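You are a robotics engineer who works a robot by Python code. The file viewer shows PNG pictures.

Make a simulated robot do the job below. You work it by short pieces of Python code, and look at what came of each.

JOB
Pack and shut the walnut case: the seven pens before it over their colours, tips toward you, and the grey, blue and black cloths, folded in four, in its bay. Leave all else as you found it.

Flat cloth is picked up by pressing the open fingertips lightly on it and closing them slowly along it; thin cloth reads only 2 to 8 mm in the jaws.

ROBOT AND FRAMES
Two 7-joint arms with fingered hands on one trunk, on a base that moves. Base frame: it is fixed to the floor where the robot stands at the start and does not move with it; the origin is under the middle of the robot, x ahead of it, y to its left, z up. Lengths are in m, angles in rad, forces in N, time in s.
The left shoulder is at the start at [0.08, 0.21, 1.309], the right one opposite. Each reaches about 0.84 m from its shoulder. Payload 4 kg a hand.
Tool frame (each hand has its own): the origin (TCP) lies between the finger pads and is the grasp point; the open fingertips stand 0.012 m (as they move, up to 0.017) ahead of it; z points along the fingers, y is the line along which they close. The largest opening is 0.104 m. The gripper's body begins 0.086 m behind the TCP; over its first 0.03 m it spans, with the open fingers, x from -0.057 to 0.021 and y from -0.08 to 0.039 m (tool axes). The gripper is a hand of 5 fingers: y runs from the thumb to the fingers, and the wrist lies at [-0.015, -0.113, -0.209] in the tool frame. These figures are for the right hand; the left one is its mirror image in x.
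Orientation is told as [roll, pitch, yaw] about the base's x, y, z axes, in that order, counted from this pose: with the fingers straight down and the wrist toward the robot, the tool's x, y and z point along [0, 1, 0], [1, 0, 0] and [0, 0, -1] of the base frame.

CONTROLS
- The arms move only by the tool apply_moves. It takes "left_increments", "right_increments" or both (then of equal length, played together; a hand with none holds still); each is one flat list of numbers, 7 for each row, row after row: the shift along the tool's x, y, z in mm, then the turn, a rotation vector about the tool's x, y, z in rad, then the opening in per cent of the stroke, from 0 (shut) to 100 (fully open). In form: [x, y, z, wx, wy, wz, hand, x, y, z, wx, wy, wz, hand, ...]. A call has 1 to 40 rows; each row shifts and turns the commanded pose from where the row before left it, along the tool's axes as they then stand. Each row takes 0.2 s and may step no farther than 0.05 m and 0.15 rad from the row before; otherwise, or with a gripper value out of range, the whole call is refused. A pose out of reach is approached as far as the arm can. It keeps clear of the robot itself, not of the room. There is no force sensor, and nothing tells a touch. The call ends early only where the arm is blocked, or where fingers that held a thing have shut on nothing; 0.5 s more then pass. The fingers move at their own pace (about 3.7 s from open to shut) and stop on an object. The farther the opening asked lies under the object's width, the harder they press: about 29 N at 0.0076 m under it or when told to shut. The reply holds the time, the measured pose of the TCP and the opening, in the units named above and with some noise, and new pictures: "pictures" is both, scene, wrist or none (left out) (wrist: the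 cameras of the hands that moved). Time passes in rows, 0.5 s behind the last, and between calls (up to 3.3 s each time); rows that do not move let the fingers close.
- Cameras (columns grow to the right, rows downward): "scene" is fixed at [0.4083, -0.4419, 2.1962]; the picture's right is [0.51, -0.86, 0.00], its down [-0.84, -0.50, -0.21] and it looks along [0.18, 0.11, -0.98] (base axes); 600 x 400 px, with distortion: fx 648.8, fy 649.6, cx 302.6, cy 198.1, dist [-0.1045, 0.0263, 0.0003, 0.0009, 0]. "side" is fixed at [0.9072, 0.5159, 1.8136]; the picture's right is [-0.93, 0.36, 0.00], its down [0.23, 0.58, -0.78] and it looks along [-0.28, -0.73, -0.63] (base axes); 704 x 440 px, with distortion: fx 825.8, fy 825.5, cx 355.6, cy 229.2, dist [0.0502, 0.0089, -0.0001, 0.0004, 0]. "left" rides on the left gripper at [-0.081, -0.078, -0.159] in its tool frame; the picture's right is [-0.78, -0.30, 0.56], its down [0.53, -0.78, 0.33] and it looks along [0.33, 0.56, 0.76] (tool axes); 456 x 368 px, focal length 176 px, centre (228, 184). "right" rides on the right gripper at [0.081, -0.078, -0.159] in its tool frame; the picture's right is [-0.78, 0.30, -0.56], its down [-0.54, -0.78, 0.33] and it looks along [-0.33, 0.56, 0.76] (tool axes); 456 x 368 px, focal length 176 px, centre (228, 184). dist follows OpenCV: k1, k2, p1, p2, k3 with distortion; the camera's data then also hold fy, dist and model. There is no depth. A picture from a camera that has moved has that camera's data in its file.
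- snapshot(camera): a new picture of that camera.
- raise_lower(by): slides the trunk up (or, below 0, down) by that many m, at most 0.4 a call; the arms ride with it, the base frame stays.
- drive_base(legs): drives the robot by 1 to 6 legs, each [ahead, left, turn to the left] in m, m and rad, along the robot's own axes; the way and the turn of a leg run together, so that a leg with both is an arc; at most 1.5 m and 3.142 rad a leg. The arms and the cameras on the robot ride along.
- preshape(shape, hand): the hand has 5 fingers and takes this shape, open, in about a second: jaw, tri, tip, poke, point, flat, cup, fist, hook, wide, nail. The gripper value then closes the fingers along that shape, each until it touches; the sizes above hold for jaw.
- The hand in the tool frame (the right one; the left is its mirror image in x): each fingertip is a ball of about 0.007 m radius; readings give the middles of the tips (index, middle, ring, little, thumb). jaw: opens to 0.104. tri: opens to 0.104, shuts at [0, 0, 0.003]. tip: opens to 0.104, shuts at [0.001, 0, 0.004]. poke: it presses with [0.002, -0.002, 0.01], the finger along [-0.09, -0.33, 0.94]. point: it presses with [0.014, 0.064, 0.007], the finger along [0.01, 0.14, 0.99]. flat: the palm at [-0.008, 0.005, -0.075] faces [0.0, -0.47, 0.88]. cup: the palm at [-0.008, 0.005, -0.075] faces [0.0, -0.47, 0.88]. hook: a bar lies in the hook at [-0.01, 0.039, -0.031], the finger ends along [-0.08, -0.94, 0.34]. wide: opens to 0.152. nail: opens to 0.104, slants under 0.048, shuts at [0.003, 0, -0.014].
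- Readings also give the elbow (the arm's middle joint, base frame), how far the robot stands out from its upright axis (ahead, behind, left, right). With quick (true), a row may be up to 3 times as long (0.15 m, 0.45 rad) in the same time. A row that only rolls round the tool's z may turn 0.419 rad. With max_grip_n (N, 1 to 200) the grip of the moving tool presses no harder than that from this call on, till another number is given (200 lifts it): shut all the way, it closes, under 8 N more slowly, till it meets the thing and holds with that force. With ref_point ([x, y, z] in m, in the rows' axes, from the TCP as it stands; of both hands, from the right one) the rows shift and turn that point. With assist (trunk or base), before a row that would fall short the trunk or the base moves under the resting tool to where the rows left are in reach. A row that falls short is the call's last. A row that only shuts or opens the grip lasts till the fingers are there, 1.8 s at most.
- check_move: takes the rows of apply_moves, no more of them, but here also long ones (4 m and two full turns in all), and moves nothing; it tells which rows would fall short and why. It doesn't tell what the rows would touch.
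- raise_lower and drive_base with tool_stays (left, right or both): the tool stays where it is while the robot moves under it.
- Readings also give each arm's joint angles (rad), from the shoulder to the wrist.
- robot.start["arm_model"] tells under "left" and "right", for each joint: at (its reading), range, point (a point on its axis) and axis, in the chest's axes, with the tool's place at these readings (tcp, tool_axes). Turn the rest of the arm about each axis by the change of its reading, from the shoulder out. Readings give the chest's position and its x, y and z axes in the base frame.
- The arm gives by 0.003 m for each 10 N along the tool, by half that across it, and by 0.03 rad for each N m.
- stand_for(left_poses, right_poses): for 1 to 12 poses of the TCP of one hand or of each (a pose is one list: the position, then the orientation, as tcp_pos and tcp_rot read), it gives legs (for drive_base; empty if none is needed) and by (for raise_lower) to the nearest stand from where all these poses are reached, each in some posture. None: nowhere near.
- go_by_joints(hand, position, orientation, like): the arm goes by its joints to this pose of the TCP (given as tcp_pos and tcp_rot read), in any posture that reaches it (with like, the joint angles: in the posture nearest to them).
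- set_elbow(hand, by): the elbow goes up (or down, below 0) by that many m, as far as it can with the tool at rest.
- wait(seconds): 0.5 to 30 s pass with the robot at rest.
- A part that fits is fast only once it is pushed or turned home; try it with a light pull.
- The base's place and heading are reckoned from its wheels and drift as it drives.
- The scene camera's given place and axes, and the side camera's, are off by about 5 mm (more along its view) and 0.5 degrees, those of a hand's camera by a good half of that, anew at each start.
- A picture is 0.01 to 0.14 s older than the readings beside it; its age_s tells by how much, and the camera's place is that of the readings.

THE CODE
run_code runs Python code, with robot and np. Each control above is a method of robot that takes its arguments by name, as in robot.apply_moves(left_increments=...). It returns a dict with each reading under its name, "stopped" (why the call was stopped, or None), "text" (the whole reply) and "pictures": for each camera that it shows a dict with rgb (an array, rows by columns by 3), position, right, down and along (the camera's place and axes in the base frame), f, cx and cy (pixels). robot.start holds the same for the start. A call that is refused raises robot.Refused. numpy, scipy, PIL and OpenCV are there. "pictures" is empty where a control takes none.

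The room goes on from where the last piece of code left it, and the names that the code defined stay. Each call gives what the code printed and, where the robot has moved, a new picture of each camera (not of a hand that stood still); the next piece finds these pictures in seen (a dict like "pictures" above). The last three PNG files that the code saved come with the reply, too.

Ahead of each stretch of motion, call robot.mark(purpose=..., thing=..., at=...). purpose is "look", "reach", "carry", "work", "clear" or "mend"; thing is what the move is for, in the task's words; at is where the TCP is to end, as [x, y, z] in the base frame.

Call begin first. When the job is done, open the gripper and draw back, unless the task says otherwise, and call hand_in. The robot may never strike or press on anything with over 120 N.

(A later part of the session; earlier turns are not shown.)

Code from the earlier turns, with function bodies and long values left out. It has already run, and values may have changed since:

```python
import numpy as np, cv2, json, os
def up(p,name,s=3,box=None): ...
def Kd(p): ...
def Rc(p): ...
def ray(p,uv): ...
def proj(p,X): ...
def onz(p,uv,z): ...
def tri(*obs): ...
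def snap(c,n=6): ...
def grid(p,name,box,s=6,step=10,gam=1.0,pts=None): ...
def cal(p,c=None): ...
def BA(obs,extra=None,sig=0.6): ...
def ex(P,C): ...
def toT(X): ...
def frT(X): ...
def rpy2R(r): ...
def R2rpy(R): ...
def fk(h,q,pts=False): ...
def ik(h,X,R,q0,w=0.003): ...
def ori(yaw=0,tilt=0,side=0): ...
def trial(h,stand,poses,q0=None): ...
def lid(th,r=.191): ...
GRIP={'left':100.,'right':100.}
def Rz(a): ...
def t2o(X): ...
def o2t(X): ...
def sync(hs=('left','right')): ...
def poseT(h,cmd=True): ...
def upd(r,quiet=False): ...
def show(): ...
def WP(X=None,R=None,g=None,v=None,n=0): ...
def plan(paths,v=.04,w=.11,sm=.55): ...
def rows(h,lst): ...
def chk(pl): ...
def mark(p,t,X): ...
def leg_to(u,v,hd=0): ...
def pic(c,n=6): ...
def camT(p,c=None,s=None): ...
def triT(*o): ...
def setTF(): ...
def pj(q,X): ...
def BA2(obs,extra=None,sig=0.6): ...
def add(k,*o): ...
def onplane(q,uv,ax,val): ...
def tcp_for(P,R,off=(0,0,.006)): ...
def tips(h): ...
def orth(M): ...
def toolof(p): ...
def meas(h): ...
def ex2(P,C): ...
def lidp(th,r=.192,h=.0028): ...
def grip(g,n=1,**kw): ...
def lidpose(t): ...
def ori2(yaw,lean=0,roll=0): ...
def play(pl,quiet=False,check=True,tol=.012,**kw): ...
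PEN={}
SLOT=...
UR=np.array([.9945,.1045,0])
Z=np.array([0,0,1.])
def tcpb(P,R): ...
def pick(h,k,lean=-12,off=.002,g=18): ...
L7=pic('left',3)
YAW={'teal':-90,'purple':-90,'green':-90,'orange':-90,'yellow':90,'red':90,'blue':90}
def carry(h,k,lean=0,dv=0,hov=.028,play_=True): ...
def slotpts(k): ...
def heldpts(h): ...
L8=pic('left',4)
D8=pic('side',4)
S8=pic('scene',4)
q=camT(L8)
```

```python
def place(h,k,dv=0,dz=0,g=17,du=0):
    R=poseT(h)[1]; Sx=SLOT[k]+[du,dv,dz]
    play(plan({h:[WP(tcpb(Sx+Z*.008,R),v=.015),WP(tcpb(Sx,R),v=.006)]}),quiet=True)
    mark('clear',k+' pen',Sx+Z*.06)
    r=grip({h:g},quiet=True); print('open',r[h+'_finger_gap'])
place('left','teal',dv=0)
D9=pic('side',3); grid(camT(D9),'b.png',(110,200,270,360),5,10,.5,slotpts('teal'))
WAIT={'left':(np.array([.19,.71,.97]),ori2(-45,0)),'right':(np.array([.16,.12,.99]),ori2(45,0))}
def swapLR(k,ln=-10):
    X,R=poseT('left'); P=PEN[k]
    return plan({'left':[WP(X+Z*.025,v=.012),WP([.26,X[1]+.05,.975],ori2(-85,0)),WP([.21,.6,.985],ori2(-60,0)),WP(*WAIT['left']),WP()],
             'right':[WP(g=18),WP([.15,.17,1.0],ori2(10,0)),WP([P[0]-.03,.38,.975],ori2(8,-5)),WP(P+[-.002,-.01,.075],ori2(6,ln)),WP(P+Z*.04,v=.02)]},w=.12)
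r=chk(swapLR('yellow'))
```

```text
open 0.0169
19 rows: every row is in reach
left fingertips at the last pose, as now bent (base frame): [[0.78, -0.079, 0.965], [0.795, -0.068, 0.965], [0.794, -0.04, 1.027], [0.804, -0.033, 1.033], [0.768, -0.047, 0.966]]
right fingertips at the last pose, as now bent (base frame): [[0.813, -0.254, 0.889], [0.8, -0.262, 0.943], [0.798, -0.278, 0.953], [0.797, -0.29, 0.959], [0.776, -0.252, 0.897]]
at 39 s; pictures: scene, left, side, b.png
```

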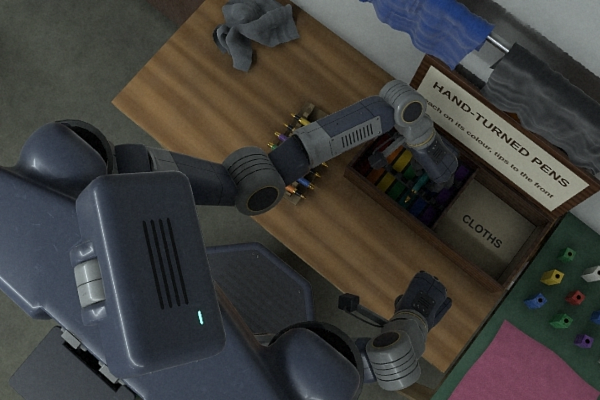

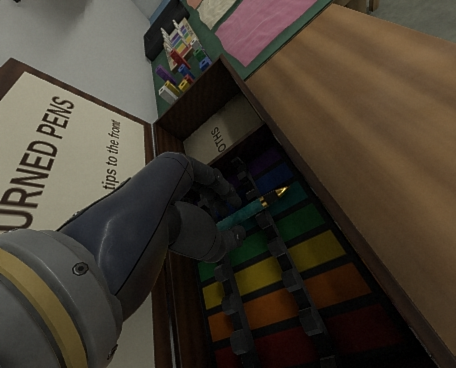

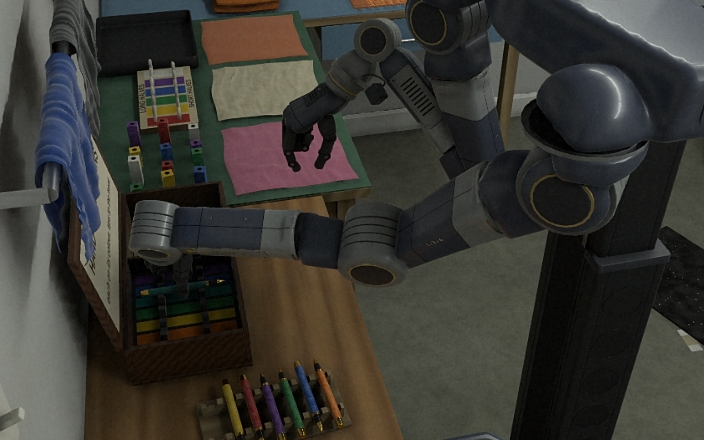

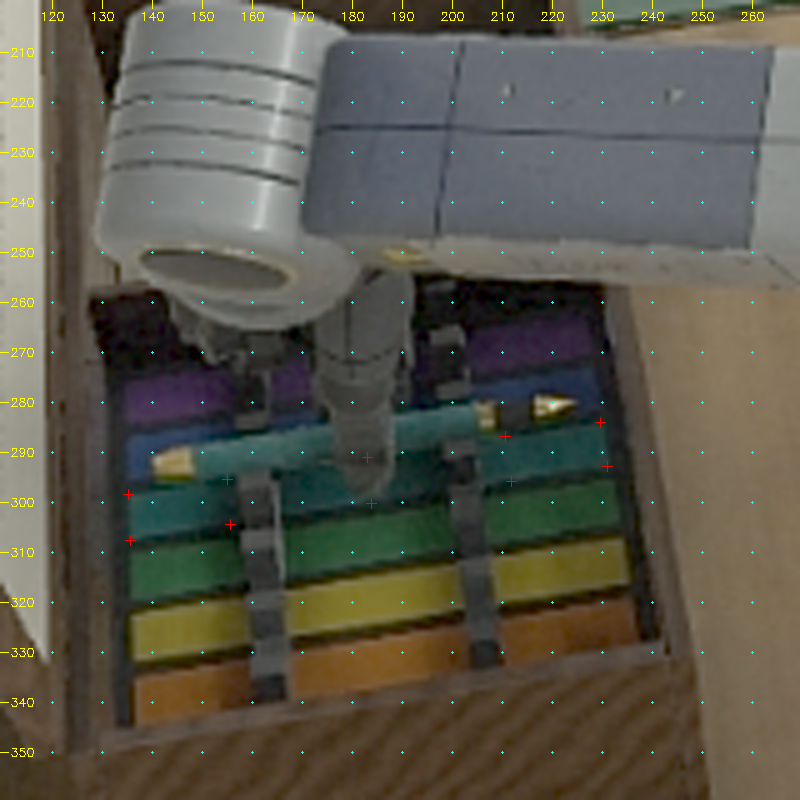

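```python
mark('reach','yellow pen',PEN['yellow'])
upd(robot.preshape(shape='tri',hand='right'),True)
r=play(swapLR('yellow')); print(r['right_fingertips'])
def penpts(ks): return np.array([PEN[k]+s*np.array([-.1045,.9945,0]) for k in ks for s in(-.0675,-.03,0,.03,.0675)])
R10=pic('right',4); S10=pic('scene',4)
grid(camT(R10),'a.png',(60,130,330,368),5,10,.6,np.vstack([tips('right')[[0,1,4]],penpts(list(PEN)[1:])]))
grid(camT(S10),'c.png',(360,110,490,240),7,10,.5,slotpts('teal'))
```

```text
left T [0.1896 0.7087 0.9703] dcmd mm [-0.4 -1.3  0.3] rot err 0.003 gap 0.0169 q [-0.28  0.38  0.93  1.83  0.36 -1.94 -1.27] elb [-0.06  0.61  1.03]
right T [0.2352 0.5203 0.897 ] dcmd mm [ 0.6 -1.  -0.8] rot err 0.006 gap 0.0192 q [-0.22  0.58 -0.75  1.32  0.03 -1.44  0.84] elb [-0.    0.25  1.05]
t 45.5 chest [-0.2328  0.4448  1.3086]
[[0.0086, 0.0164, 0.0039], [-0.0092, 0.0159, 0.0043], [-0.0252, -0.0073, -0.0553], [-0.0362, -0.0078, -0.0613], [0.0003, -0.017, 0.0028]]
at 46 s; pictures: scene, right, left, side, a.png, c.png
```

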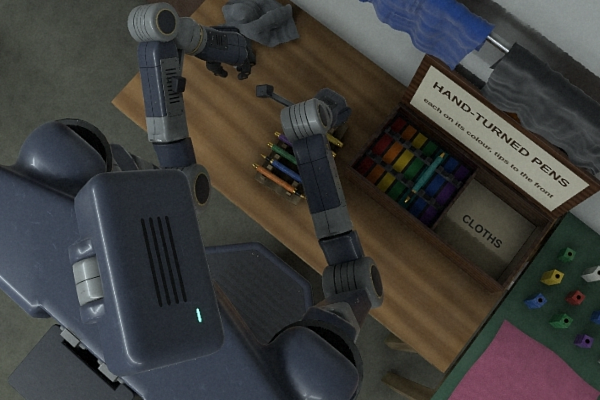

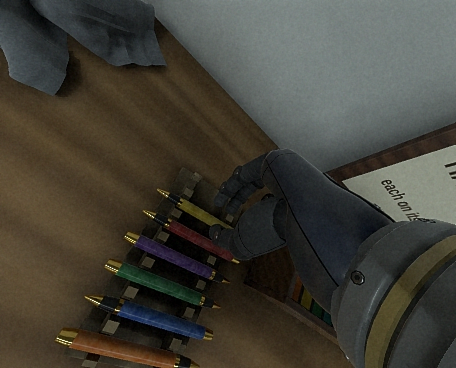

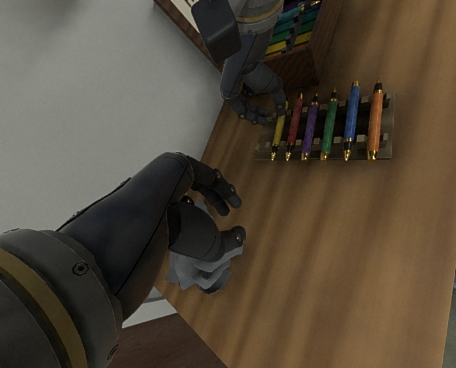

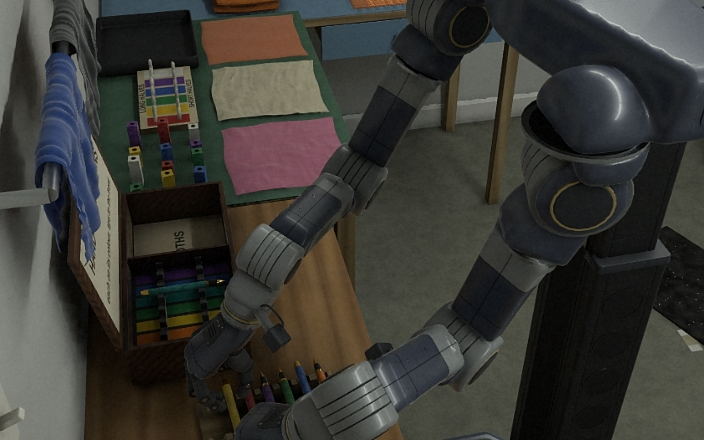

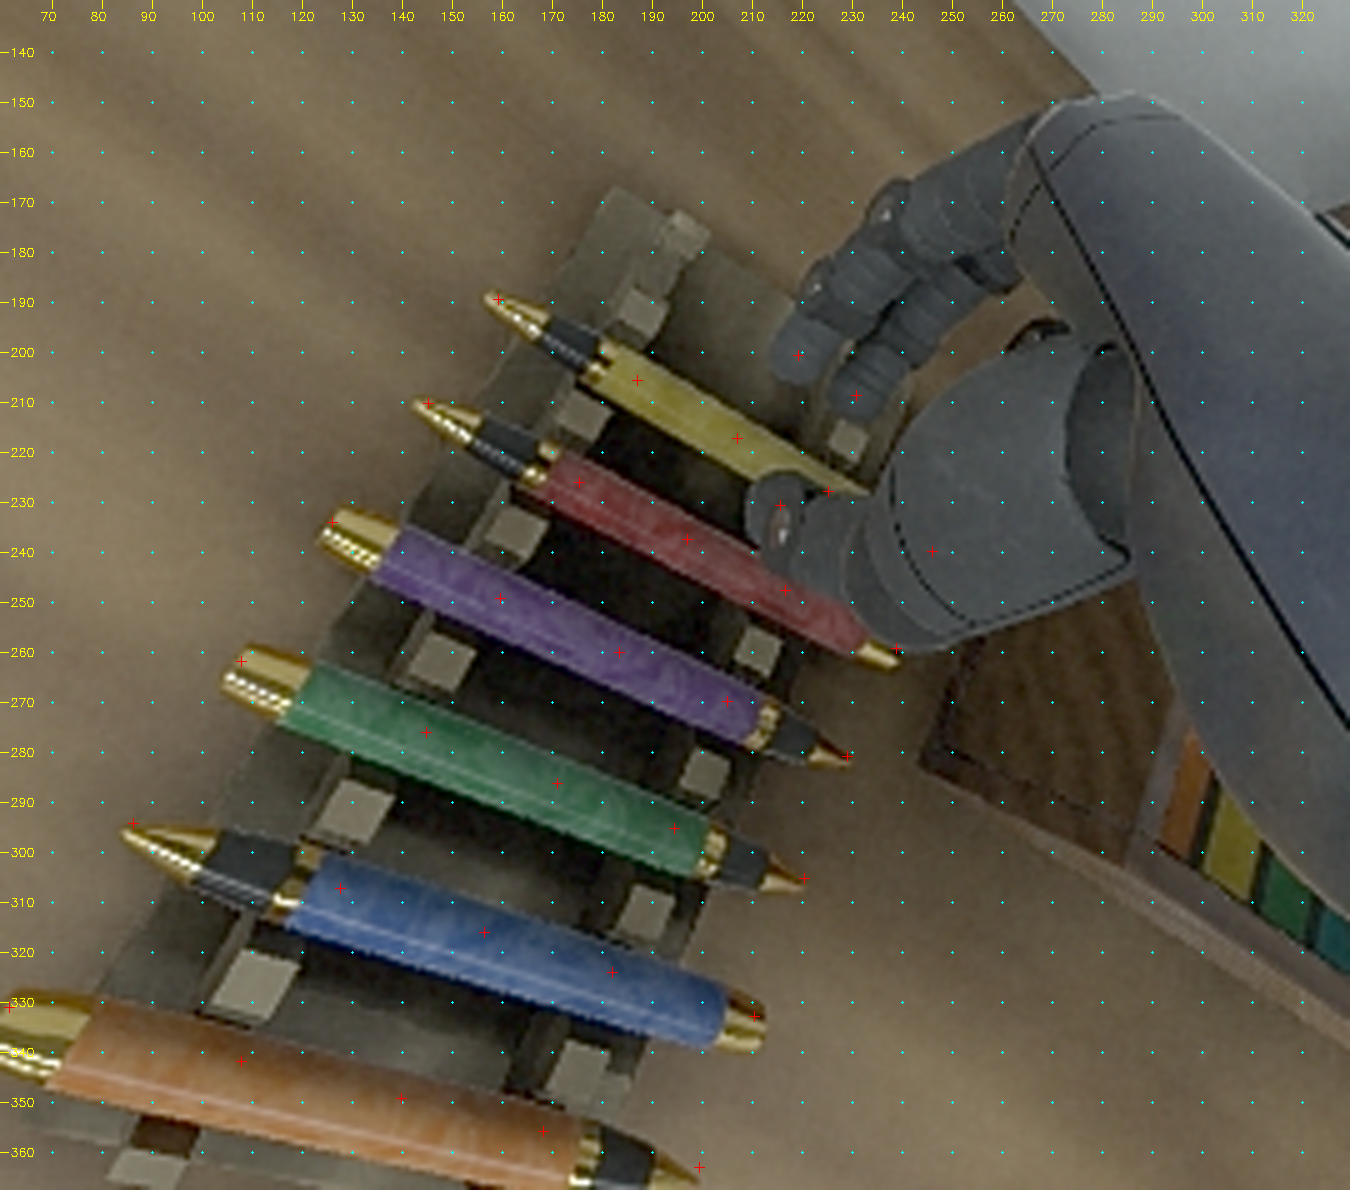

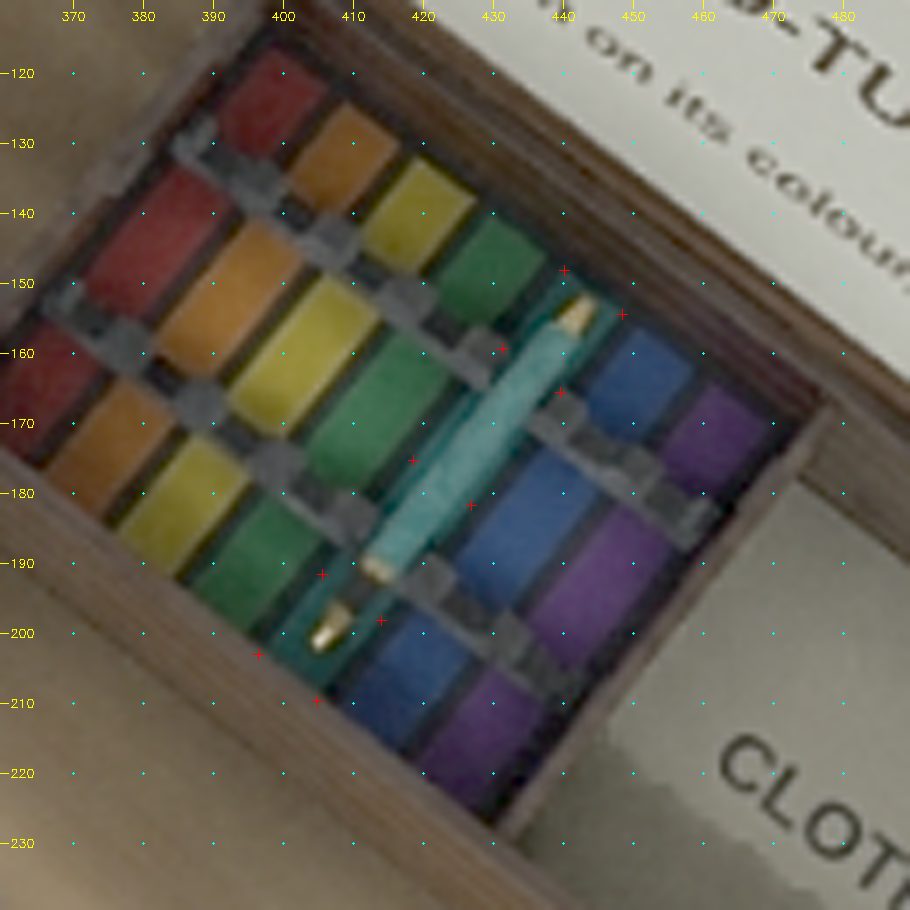

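```python
pick('right','yellow',lean=-10,off=.0015)
r=carry('right','yellow')
def hover_pics(h,k):
    a=pic(h,3); d=pic('side',3); pts=np.vstack([slotpts(k),heldpts(h)])
    grid(camT(a),'a.png',(130,110,380,320) if h=='left' else (76,110,326,320),5,10,.5,pts)
    grid(camT(d),'b.png',(110,210,270,370),5,10,.5,pts)
hover_pics('right','yellow')
```

```text
yellow gap 0.0101 [[0.008, 0.0082, 0.004], [-0.0094, 0.0088, 0.0032], [0.0002, -0.0133, 0.0024]]
left T [0.1897 0.7083 0.9704] dcmd mm [-0.3 -1.7  0.4] rot err 0.003 gap 0.0169 q [-0.28  0.38  0.93  1.83  0.36 -1.94 -1.27] elb [-0.06  0.61  1.03]
right T [0.2875 0.3325 0.9264] dcmd mm [ 1.  -0.9 -0.6] rot err 0.006 gap 0.0096 q [ 0.42  0.74 -0.72  1.13  1.09 -1.54 -1.3 ] elb [0.01 0.14 1.08]
t 53.3 chest [-0.2324  0.4441  1.3091]
at 53 s; pictures: scene, right, side, a.png, b.png
```

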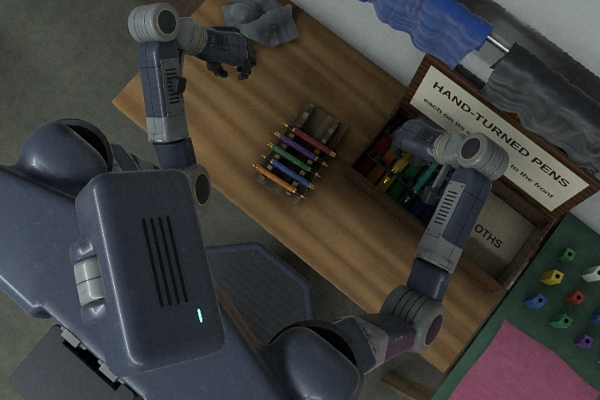

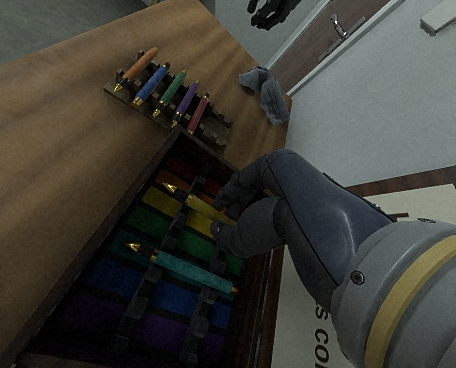

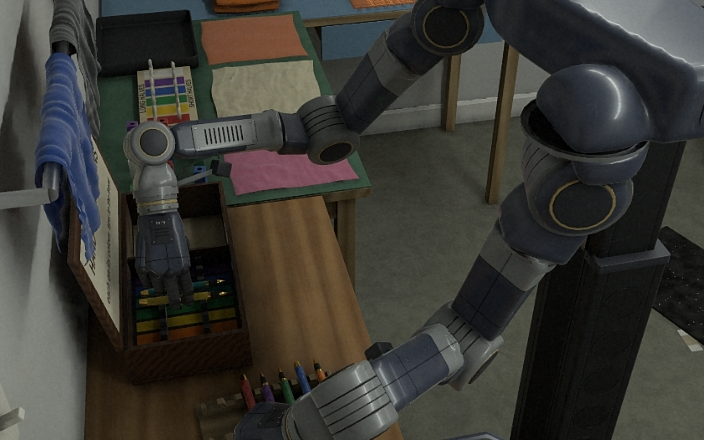

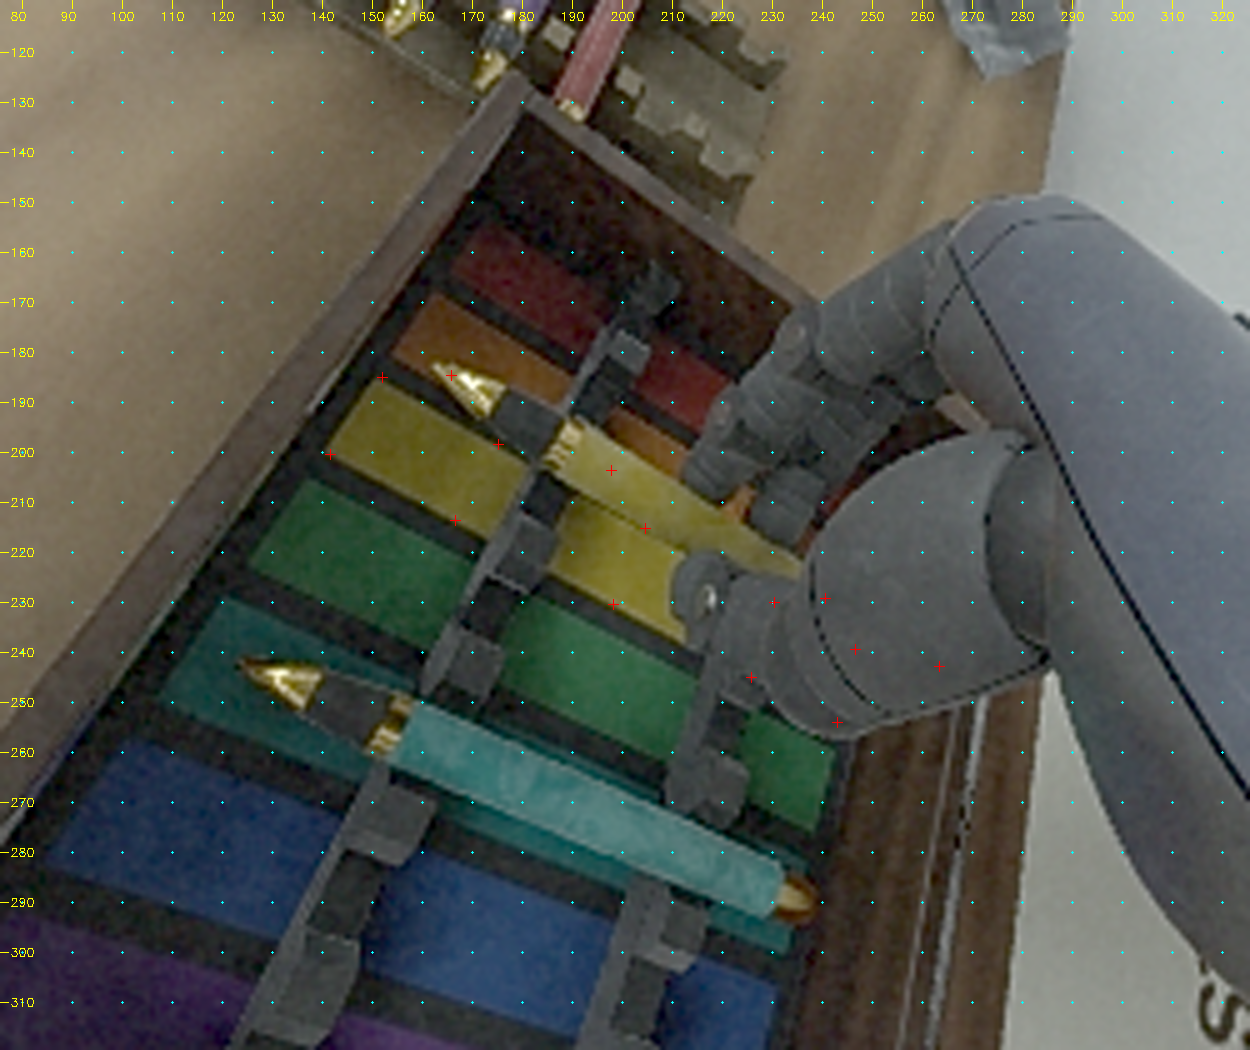

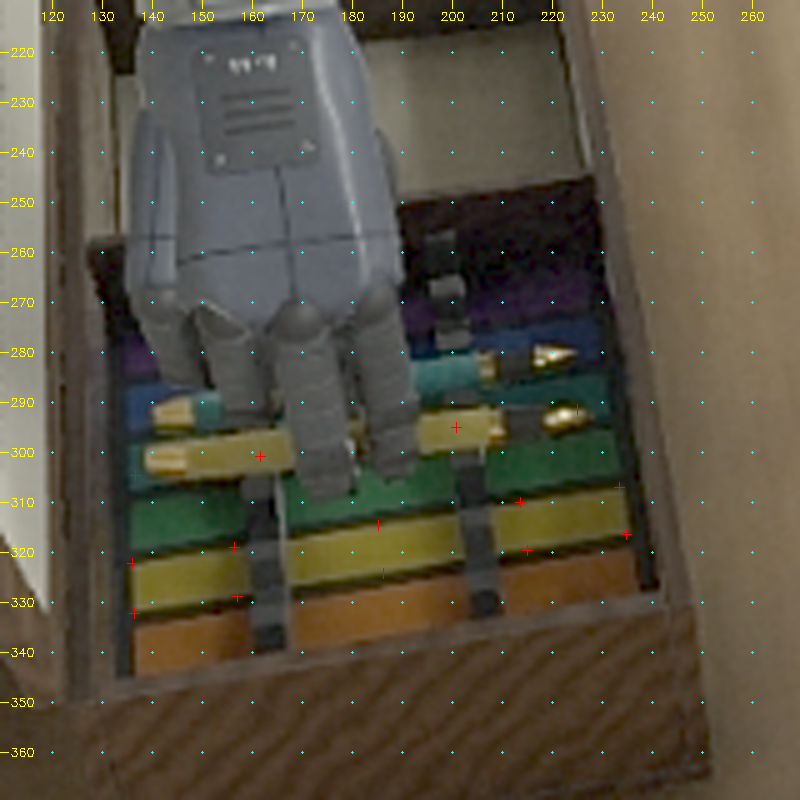

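```python
place('right','yellow',dv=.0005,du=0)
def back(h,k,ln=-10):
    X,R=poseT(h); P=PEN[k]; y=90 if h=='right' else -90
    mark('reach',k+' pen',P)
    return play(plan({h:[WP(X+Z*.025,g=GRIP[h],v=.012),WP([.272,X[1]*.8+.2*P[1],.96],ori2(y*.8,0),18),WP([P[0]+.01,P[1]-.03,.95],ori2(6+(y-6)*.15,ln*.8)),WP(P+Z*.05,ori2(6,ln))]},w=.125),quiet=True)
back('right','red')
pick('right','red',lean=-10,off=.0015)
r=carry('right','red',lean=32,dv=-.003,hov=.03)
hover_pics('right','red')
```

```text
open 0.0182
red gap 0.0081 [[0.0085, 0.0089, 0.0044], [-0.0083, 0.0103, 0.003], [-0.0001, -0.0117, 0.003]]
left T [0.1896 0.7084 0.9704] dcmd mm [-0.4 -1.6  0.4] rot err 0.003 gap 0.0169 q [-0.28  0.38  0.93  1.83  0.36 -1.94 -1.27] elb [-0.06  0.61  1.03]
right T [0.2875 0.3829 0.9276] dcmd mm [ 1.  -1.3 -1. ] rot err 0.003 gap 0.0081 q [ 0.42  0.68 -0.64  0.87  1.6  -1.48 -1.67] elb [-0.    0.15  1.06]
t 66.7 chest [-0.2324  0.4439  1.3086]
at 67 s; pictures: scene, right, side, a.png, b.png
```

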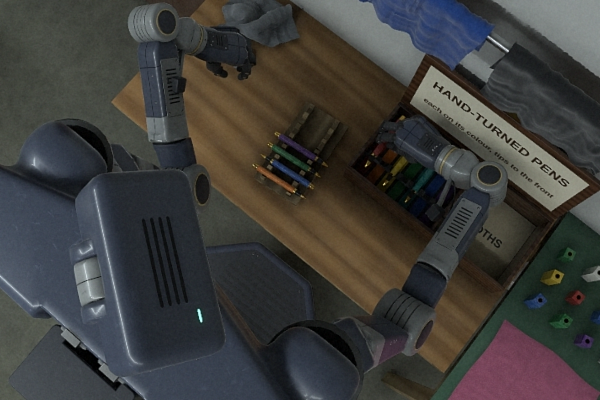

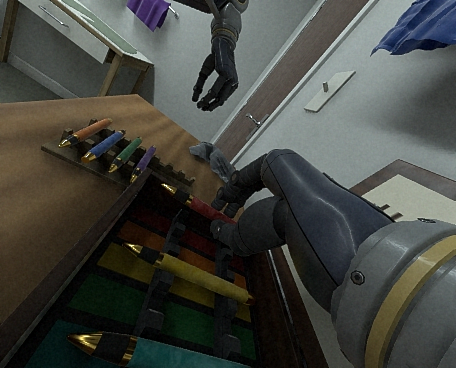

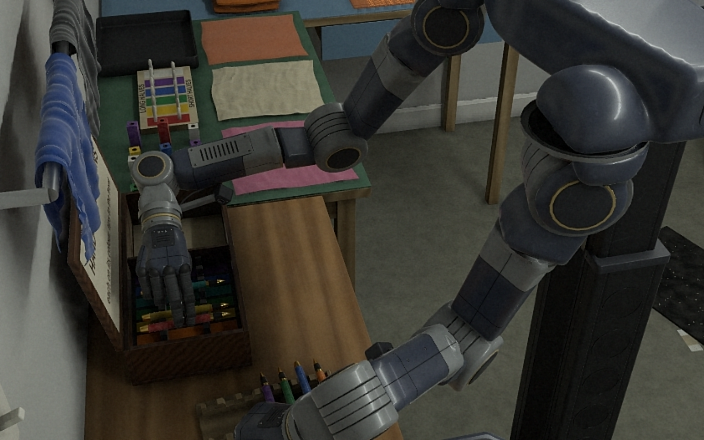

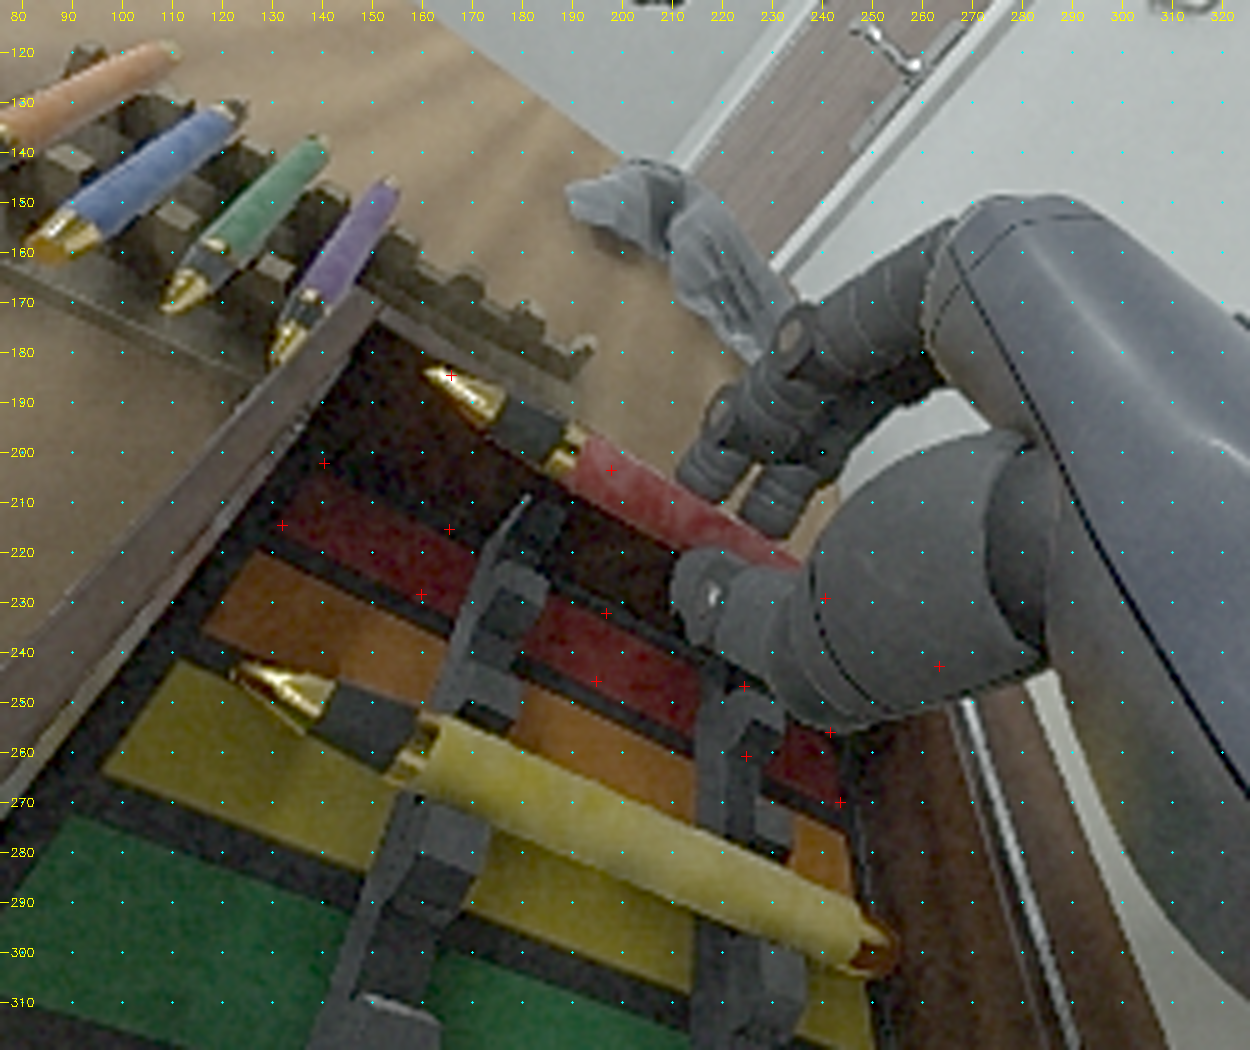

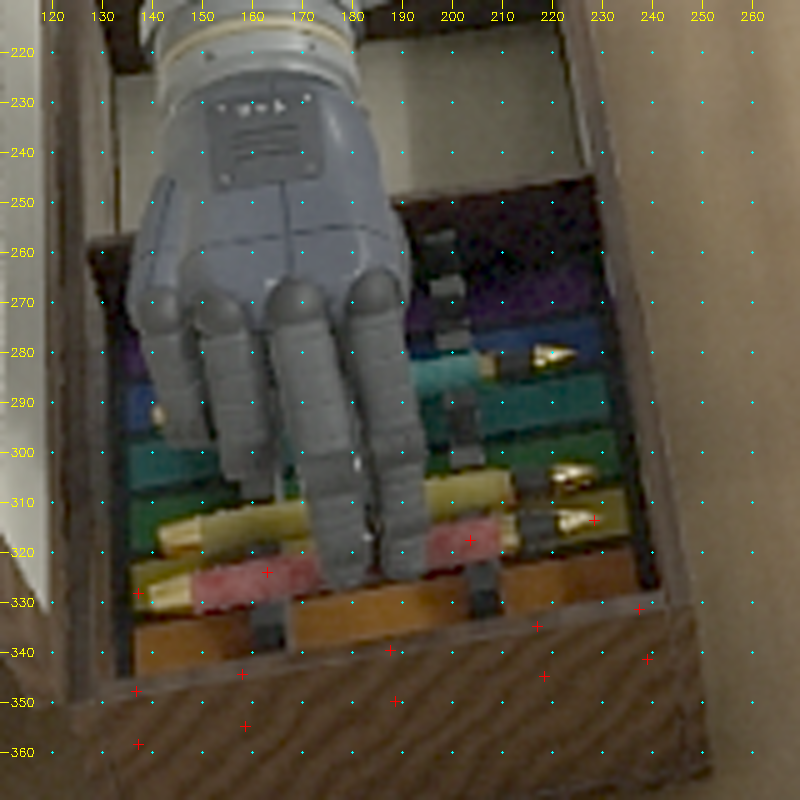

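```python
def place_wall(h,k,sg):
    R=poseT(h)[1]; Sx=SLOT[k]+[0,-sg*.003+.001,.002]
    play(plan({h:[WP(tcpb(Sx+Z*.008,R),v=.012),WP(tcpb(Sx,R),v=.005)]}))
    mark('clear',k+' pen',Sx+Z*.06)
    X=tcpb(Sx+[0,-sg*.0015,0],R)
    r=play({h:[(X,R,15),(X,R,15)]},quiet=True); print('open',r[h+'_finger_gap'])
place_wall('right','red',1)
def swapRL(k,ln=-10):
    X,R=poseT('right'); P=PEN[k]
    return plan({'right':[WP(X+Z*.03,v=.012),WP([.265,X[1]-.04,.975],ori2(85,10),18),WP([.2,min(.2,X[1]-.08),.99],ori2(60,0)),WP(*WAIT['right'])],
             'left':[WP(g=18),WP([.185,.66,.965],ori2(-35,-2)),WP(P+[0,.03,.085],ori2(-5,ln)),WP(P+Z*.045,ori2(6,ln),v=.02)]},w=.12)
mark('reach','purple pen',PEN['purple'])
r=play(swapRL('purple'))
S11=pic('scene',4); L11=pic('left',3)
grid(camT(S11),'c.png',(340,100,490,240),7,10,.5)
grid(camT(L11),'a.png',(130,130,400,368),4,10,.6,np.vstack([tips('left')[[0,1,4]],penpts(list(PEN)[3:])]))
```

```text
left T [0.1897 0.7084 0.9705] dcmd mm [-0.3 -1.6  0.5] rot err 0.004 gap 0.0169 q [-0.28  0.38  0.93  1.83  0.36 -1.94 -1.27] elb [-0.06  0.61  1.03]
right T [0.2876 0.3843 0.9012] dcmd mm [ 1.1 -0.9  0.6] rot err 0.003 gap 0.0068 q [ 0.39  0.68 -0.63  0.77  1.6  -1.46 -1.76] elb [0.   0.16 1.06]
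t 68.1 chest [-0.2326  0.4441  1.3087]
open 0.013
left T [0.1781 0.517  0.9025] dcmd mm [-0.8 -1.5 -0.3] rot err 0.004 gap 0.0182 q [-1.08  0.13  0.66  1.81 -0.3  -1.49  0.47] elb [-0.16  0.63  1.01]
right T [0.1613 0.12   0.9906] dcmd mm [1.3 0.  0.6] rot err 0.004 gap 0.0182 q [ 1.26  0.41 -0.69  1.82  0.93 -1.82 -0.98] elb [-0.14  0.13  1.03]
t 73.4 chest [-0.2335  0.443   1.3081]
at 73 s; pictures: scene, right, left, side, c.png, a.png
```

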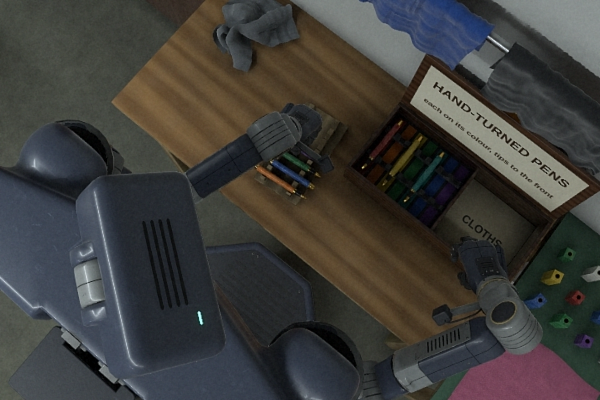

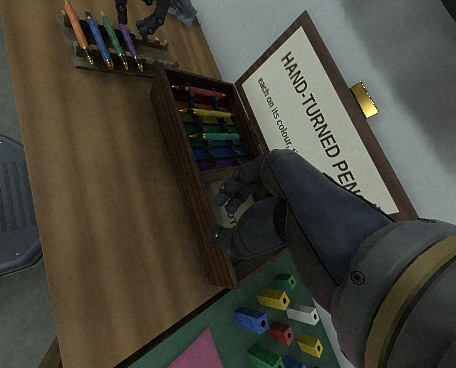

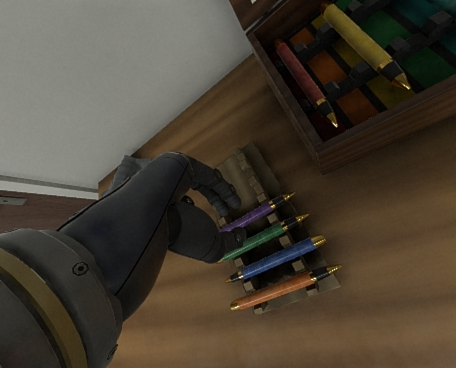

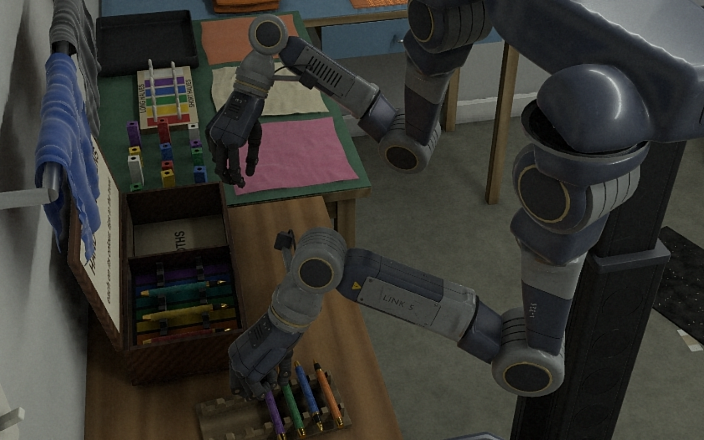

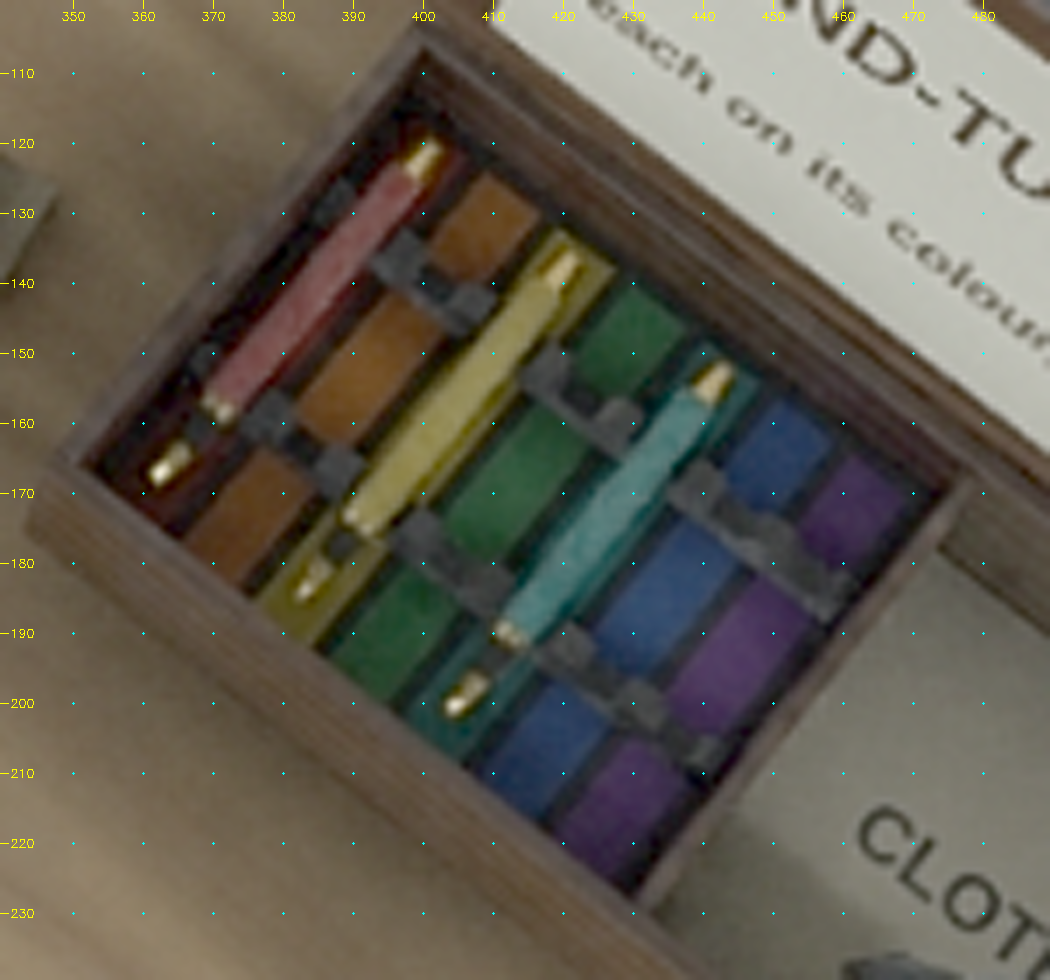

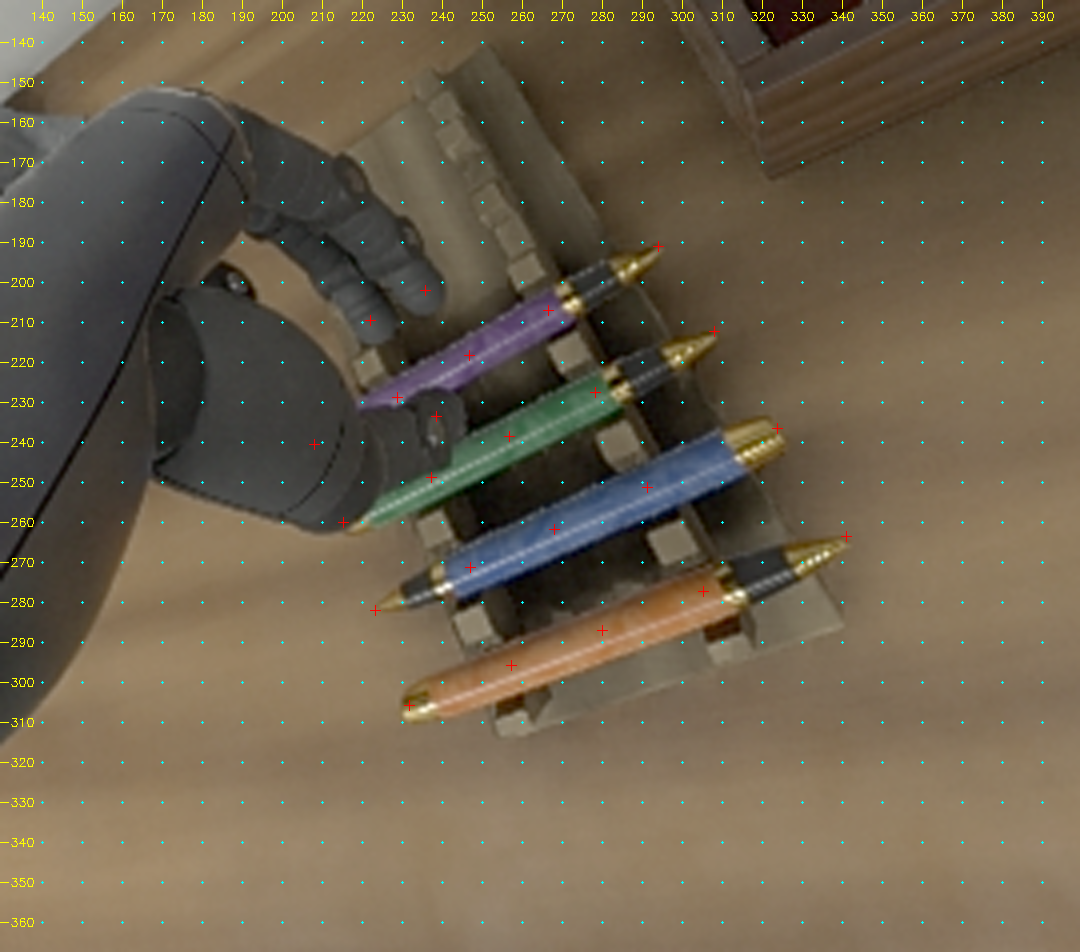

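```python
R1=ori2(-90,32)
r=chk(plan({'left':[WP([.27,.35,.965],ori2(-70,22)),WP(tcpb(SLOT['purple']+[0,.003,.05],R1),R1),WP(tcpb(SLOT['purple']+[0,.003,0],R1))]}))
if 'every row' in r['text']:
    pick('left','purple',lean=-10,off=.002)
    r=carry('left','purple',lean=32,dv=.004,hov=.03)
    hover_pics('left','purple')
```

```text
20 rows: every row is in reach
left fingertips at the last pose, as now bent (base frame): [[0.791, -0.568, 0.902], [0.809, -0.571, 0.903], [0.832, -0.523, 0.94], [0.844, -0.52, 0.945], [0.804, -0.54, 0.885]]
purple gap 0.0135 [[-0.008, 0.011, 0.0032], [0.0096, 0.0122, 0.003], [-0.0004, -0.0102, 0.0014]]
left T [0.2858 0.2251 0.928 ] dcmd mm [-0.7 -1.7 -0.6] rot err 0.005 gap 0.0117 q [-0.62  0.87  0.59  0.52  0.82 -1.18 -1.71] elb [0.01 0.52 1.1 ]
right T [0.1606 0.1197 0.9898] dcmd mm [ 0.6 -0.3 -0.2] rot err 0.004 gap 0.0182 q [ 1.27  0.4  -0.7   1.83  0.92 -1.82 -0.98] elb [-0.14  0.13  1.03]
t 80.4 chest [-0.2326  0.4422  1.3091]
at 80 s; pictures: scene, left, side, a.png, b.png
```

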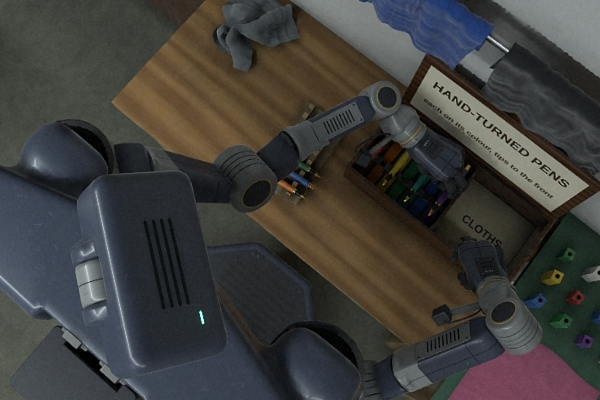

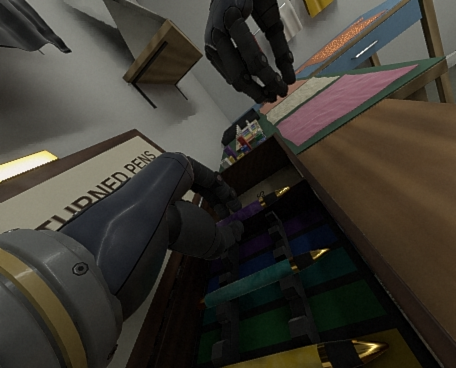

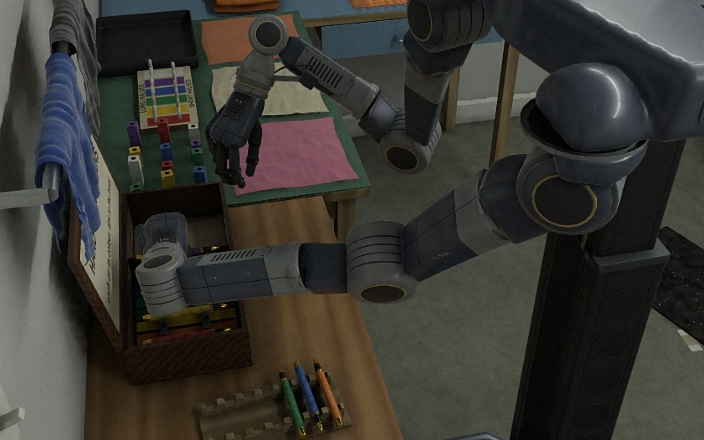

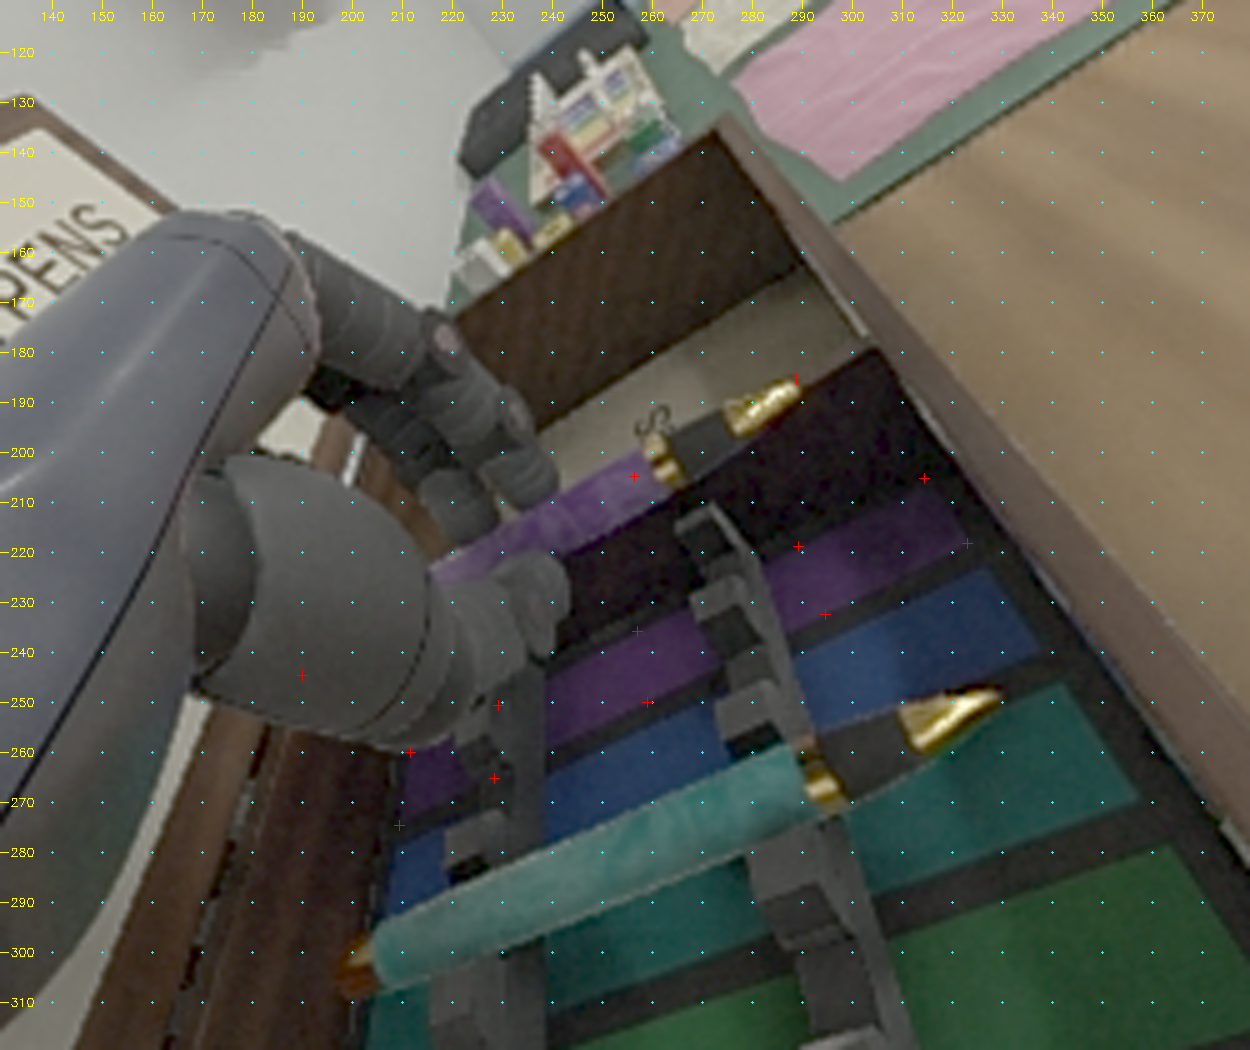

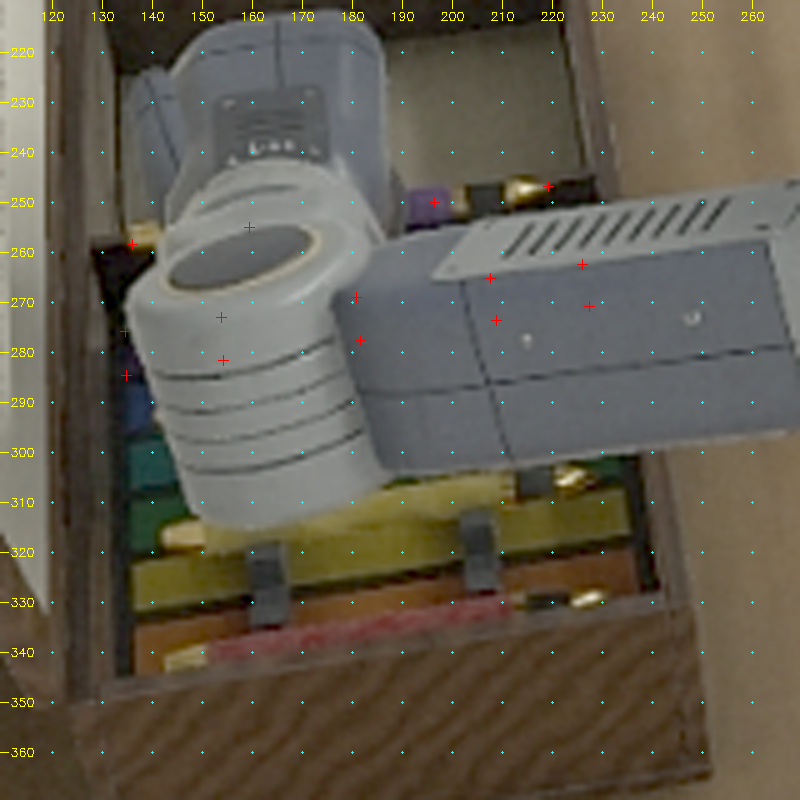

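```python
place_wall('left','purple',-1)
back('left','green')
pick('left','green',lean=-10,off=.002)
r=carry('left','green',lean=0,dv=.001)
hover_pics('left','green')
```

```text
left T [0.2852 0.2252 0.9004] dcmd mm [-1.3 -1.6 -0.2] rot err 0.005 gap 0.0099 q [-0.58  0.89  0.6   0.37  0.84 -1.13 -1.82] elb [0.02 0.52 1.11]
right T [0.1605 0.1197 0.9899] dcmd mm [ 0.5 -0.3 -0.1] rot err 0.004 gap 0.0182 q [ 1.27  0.4  -0.7   1.83  0.92 -1.82 -0.98] elb [-0.14  0.13  1.03]
t 82.0 chest [-0.2327  0.4422  1.3091]
open 0.0143
green gap 0.0086 [[-0.0084, 0.0094, 0.0028], [0.0088, 0.0095, 0.0046], [0.0005, -0.012, 0.0033]]
left T [0.2856 0.3043 0.9264] dcmd mm [-0.9 -1.3 -0.6] rot err 0.005 gap 0.0081 q [-0.64  0.88  0.4   0.78  0.3  -1.4  -1.26] elb [0.02 0.52 1.1 ]
right T [0.1606 0.1199 0.9899] dcmd mm [ 0.6 -0.1 -0.1] rot err 0.004 gap 0.0182 q [ 1.27  0.4  -0.7   1.83  0.92 -1.82 -0.98] elb [-0.14  0.13  1.03]
t 94.5 chest [-0.2326  0.4423  1.309 ]
at 94 s; pictures: scene, left, side, a.png, b.png
```

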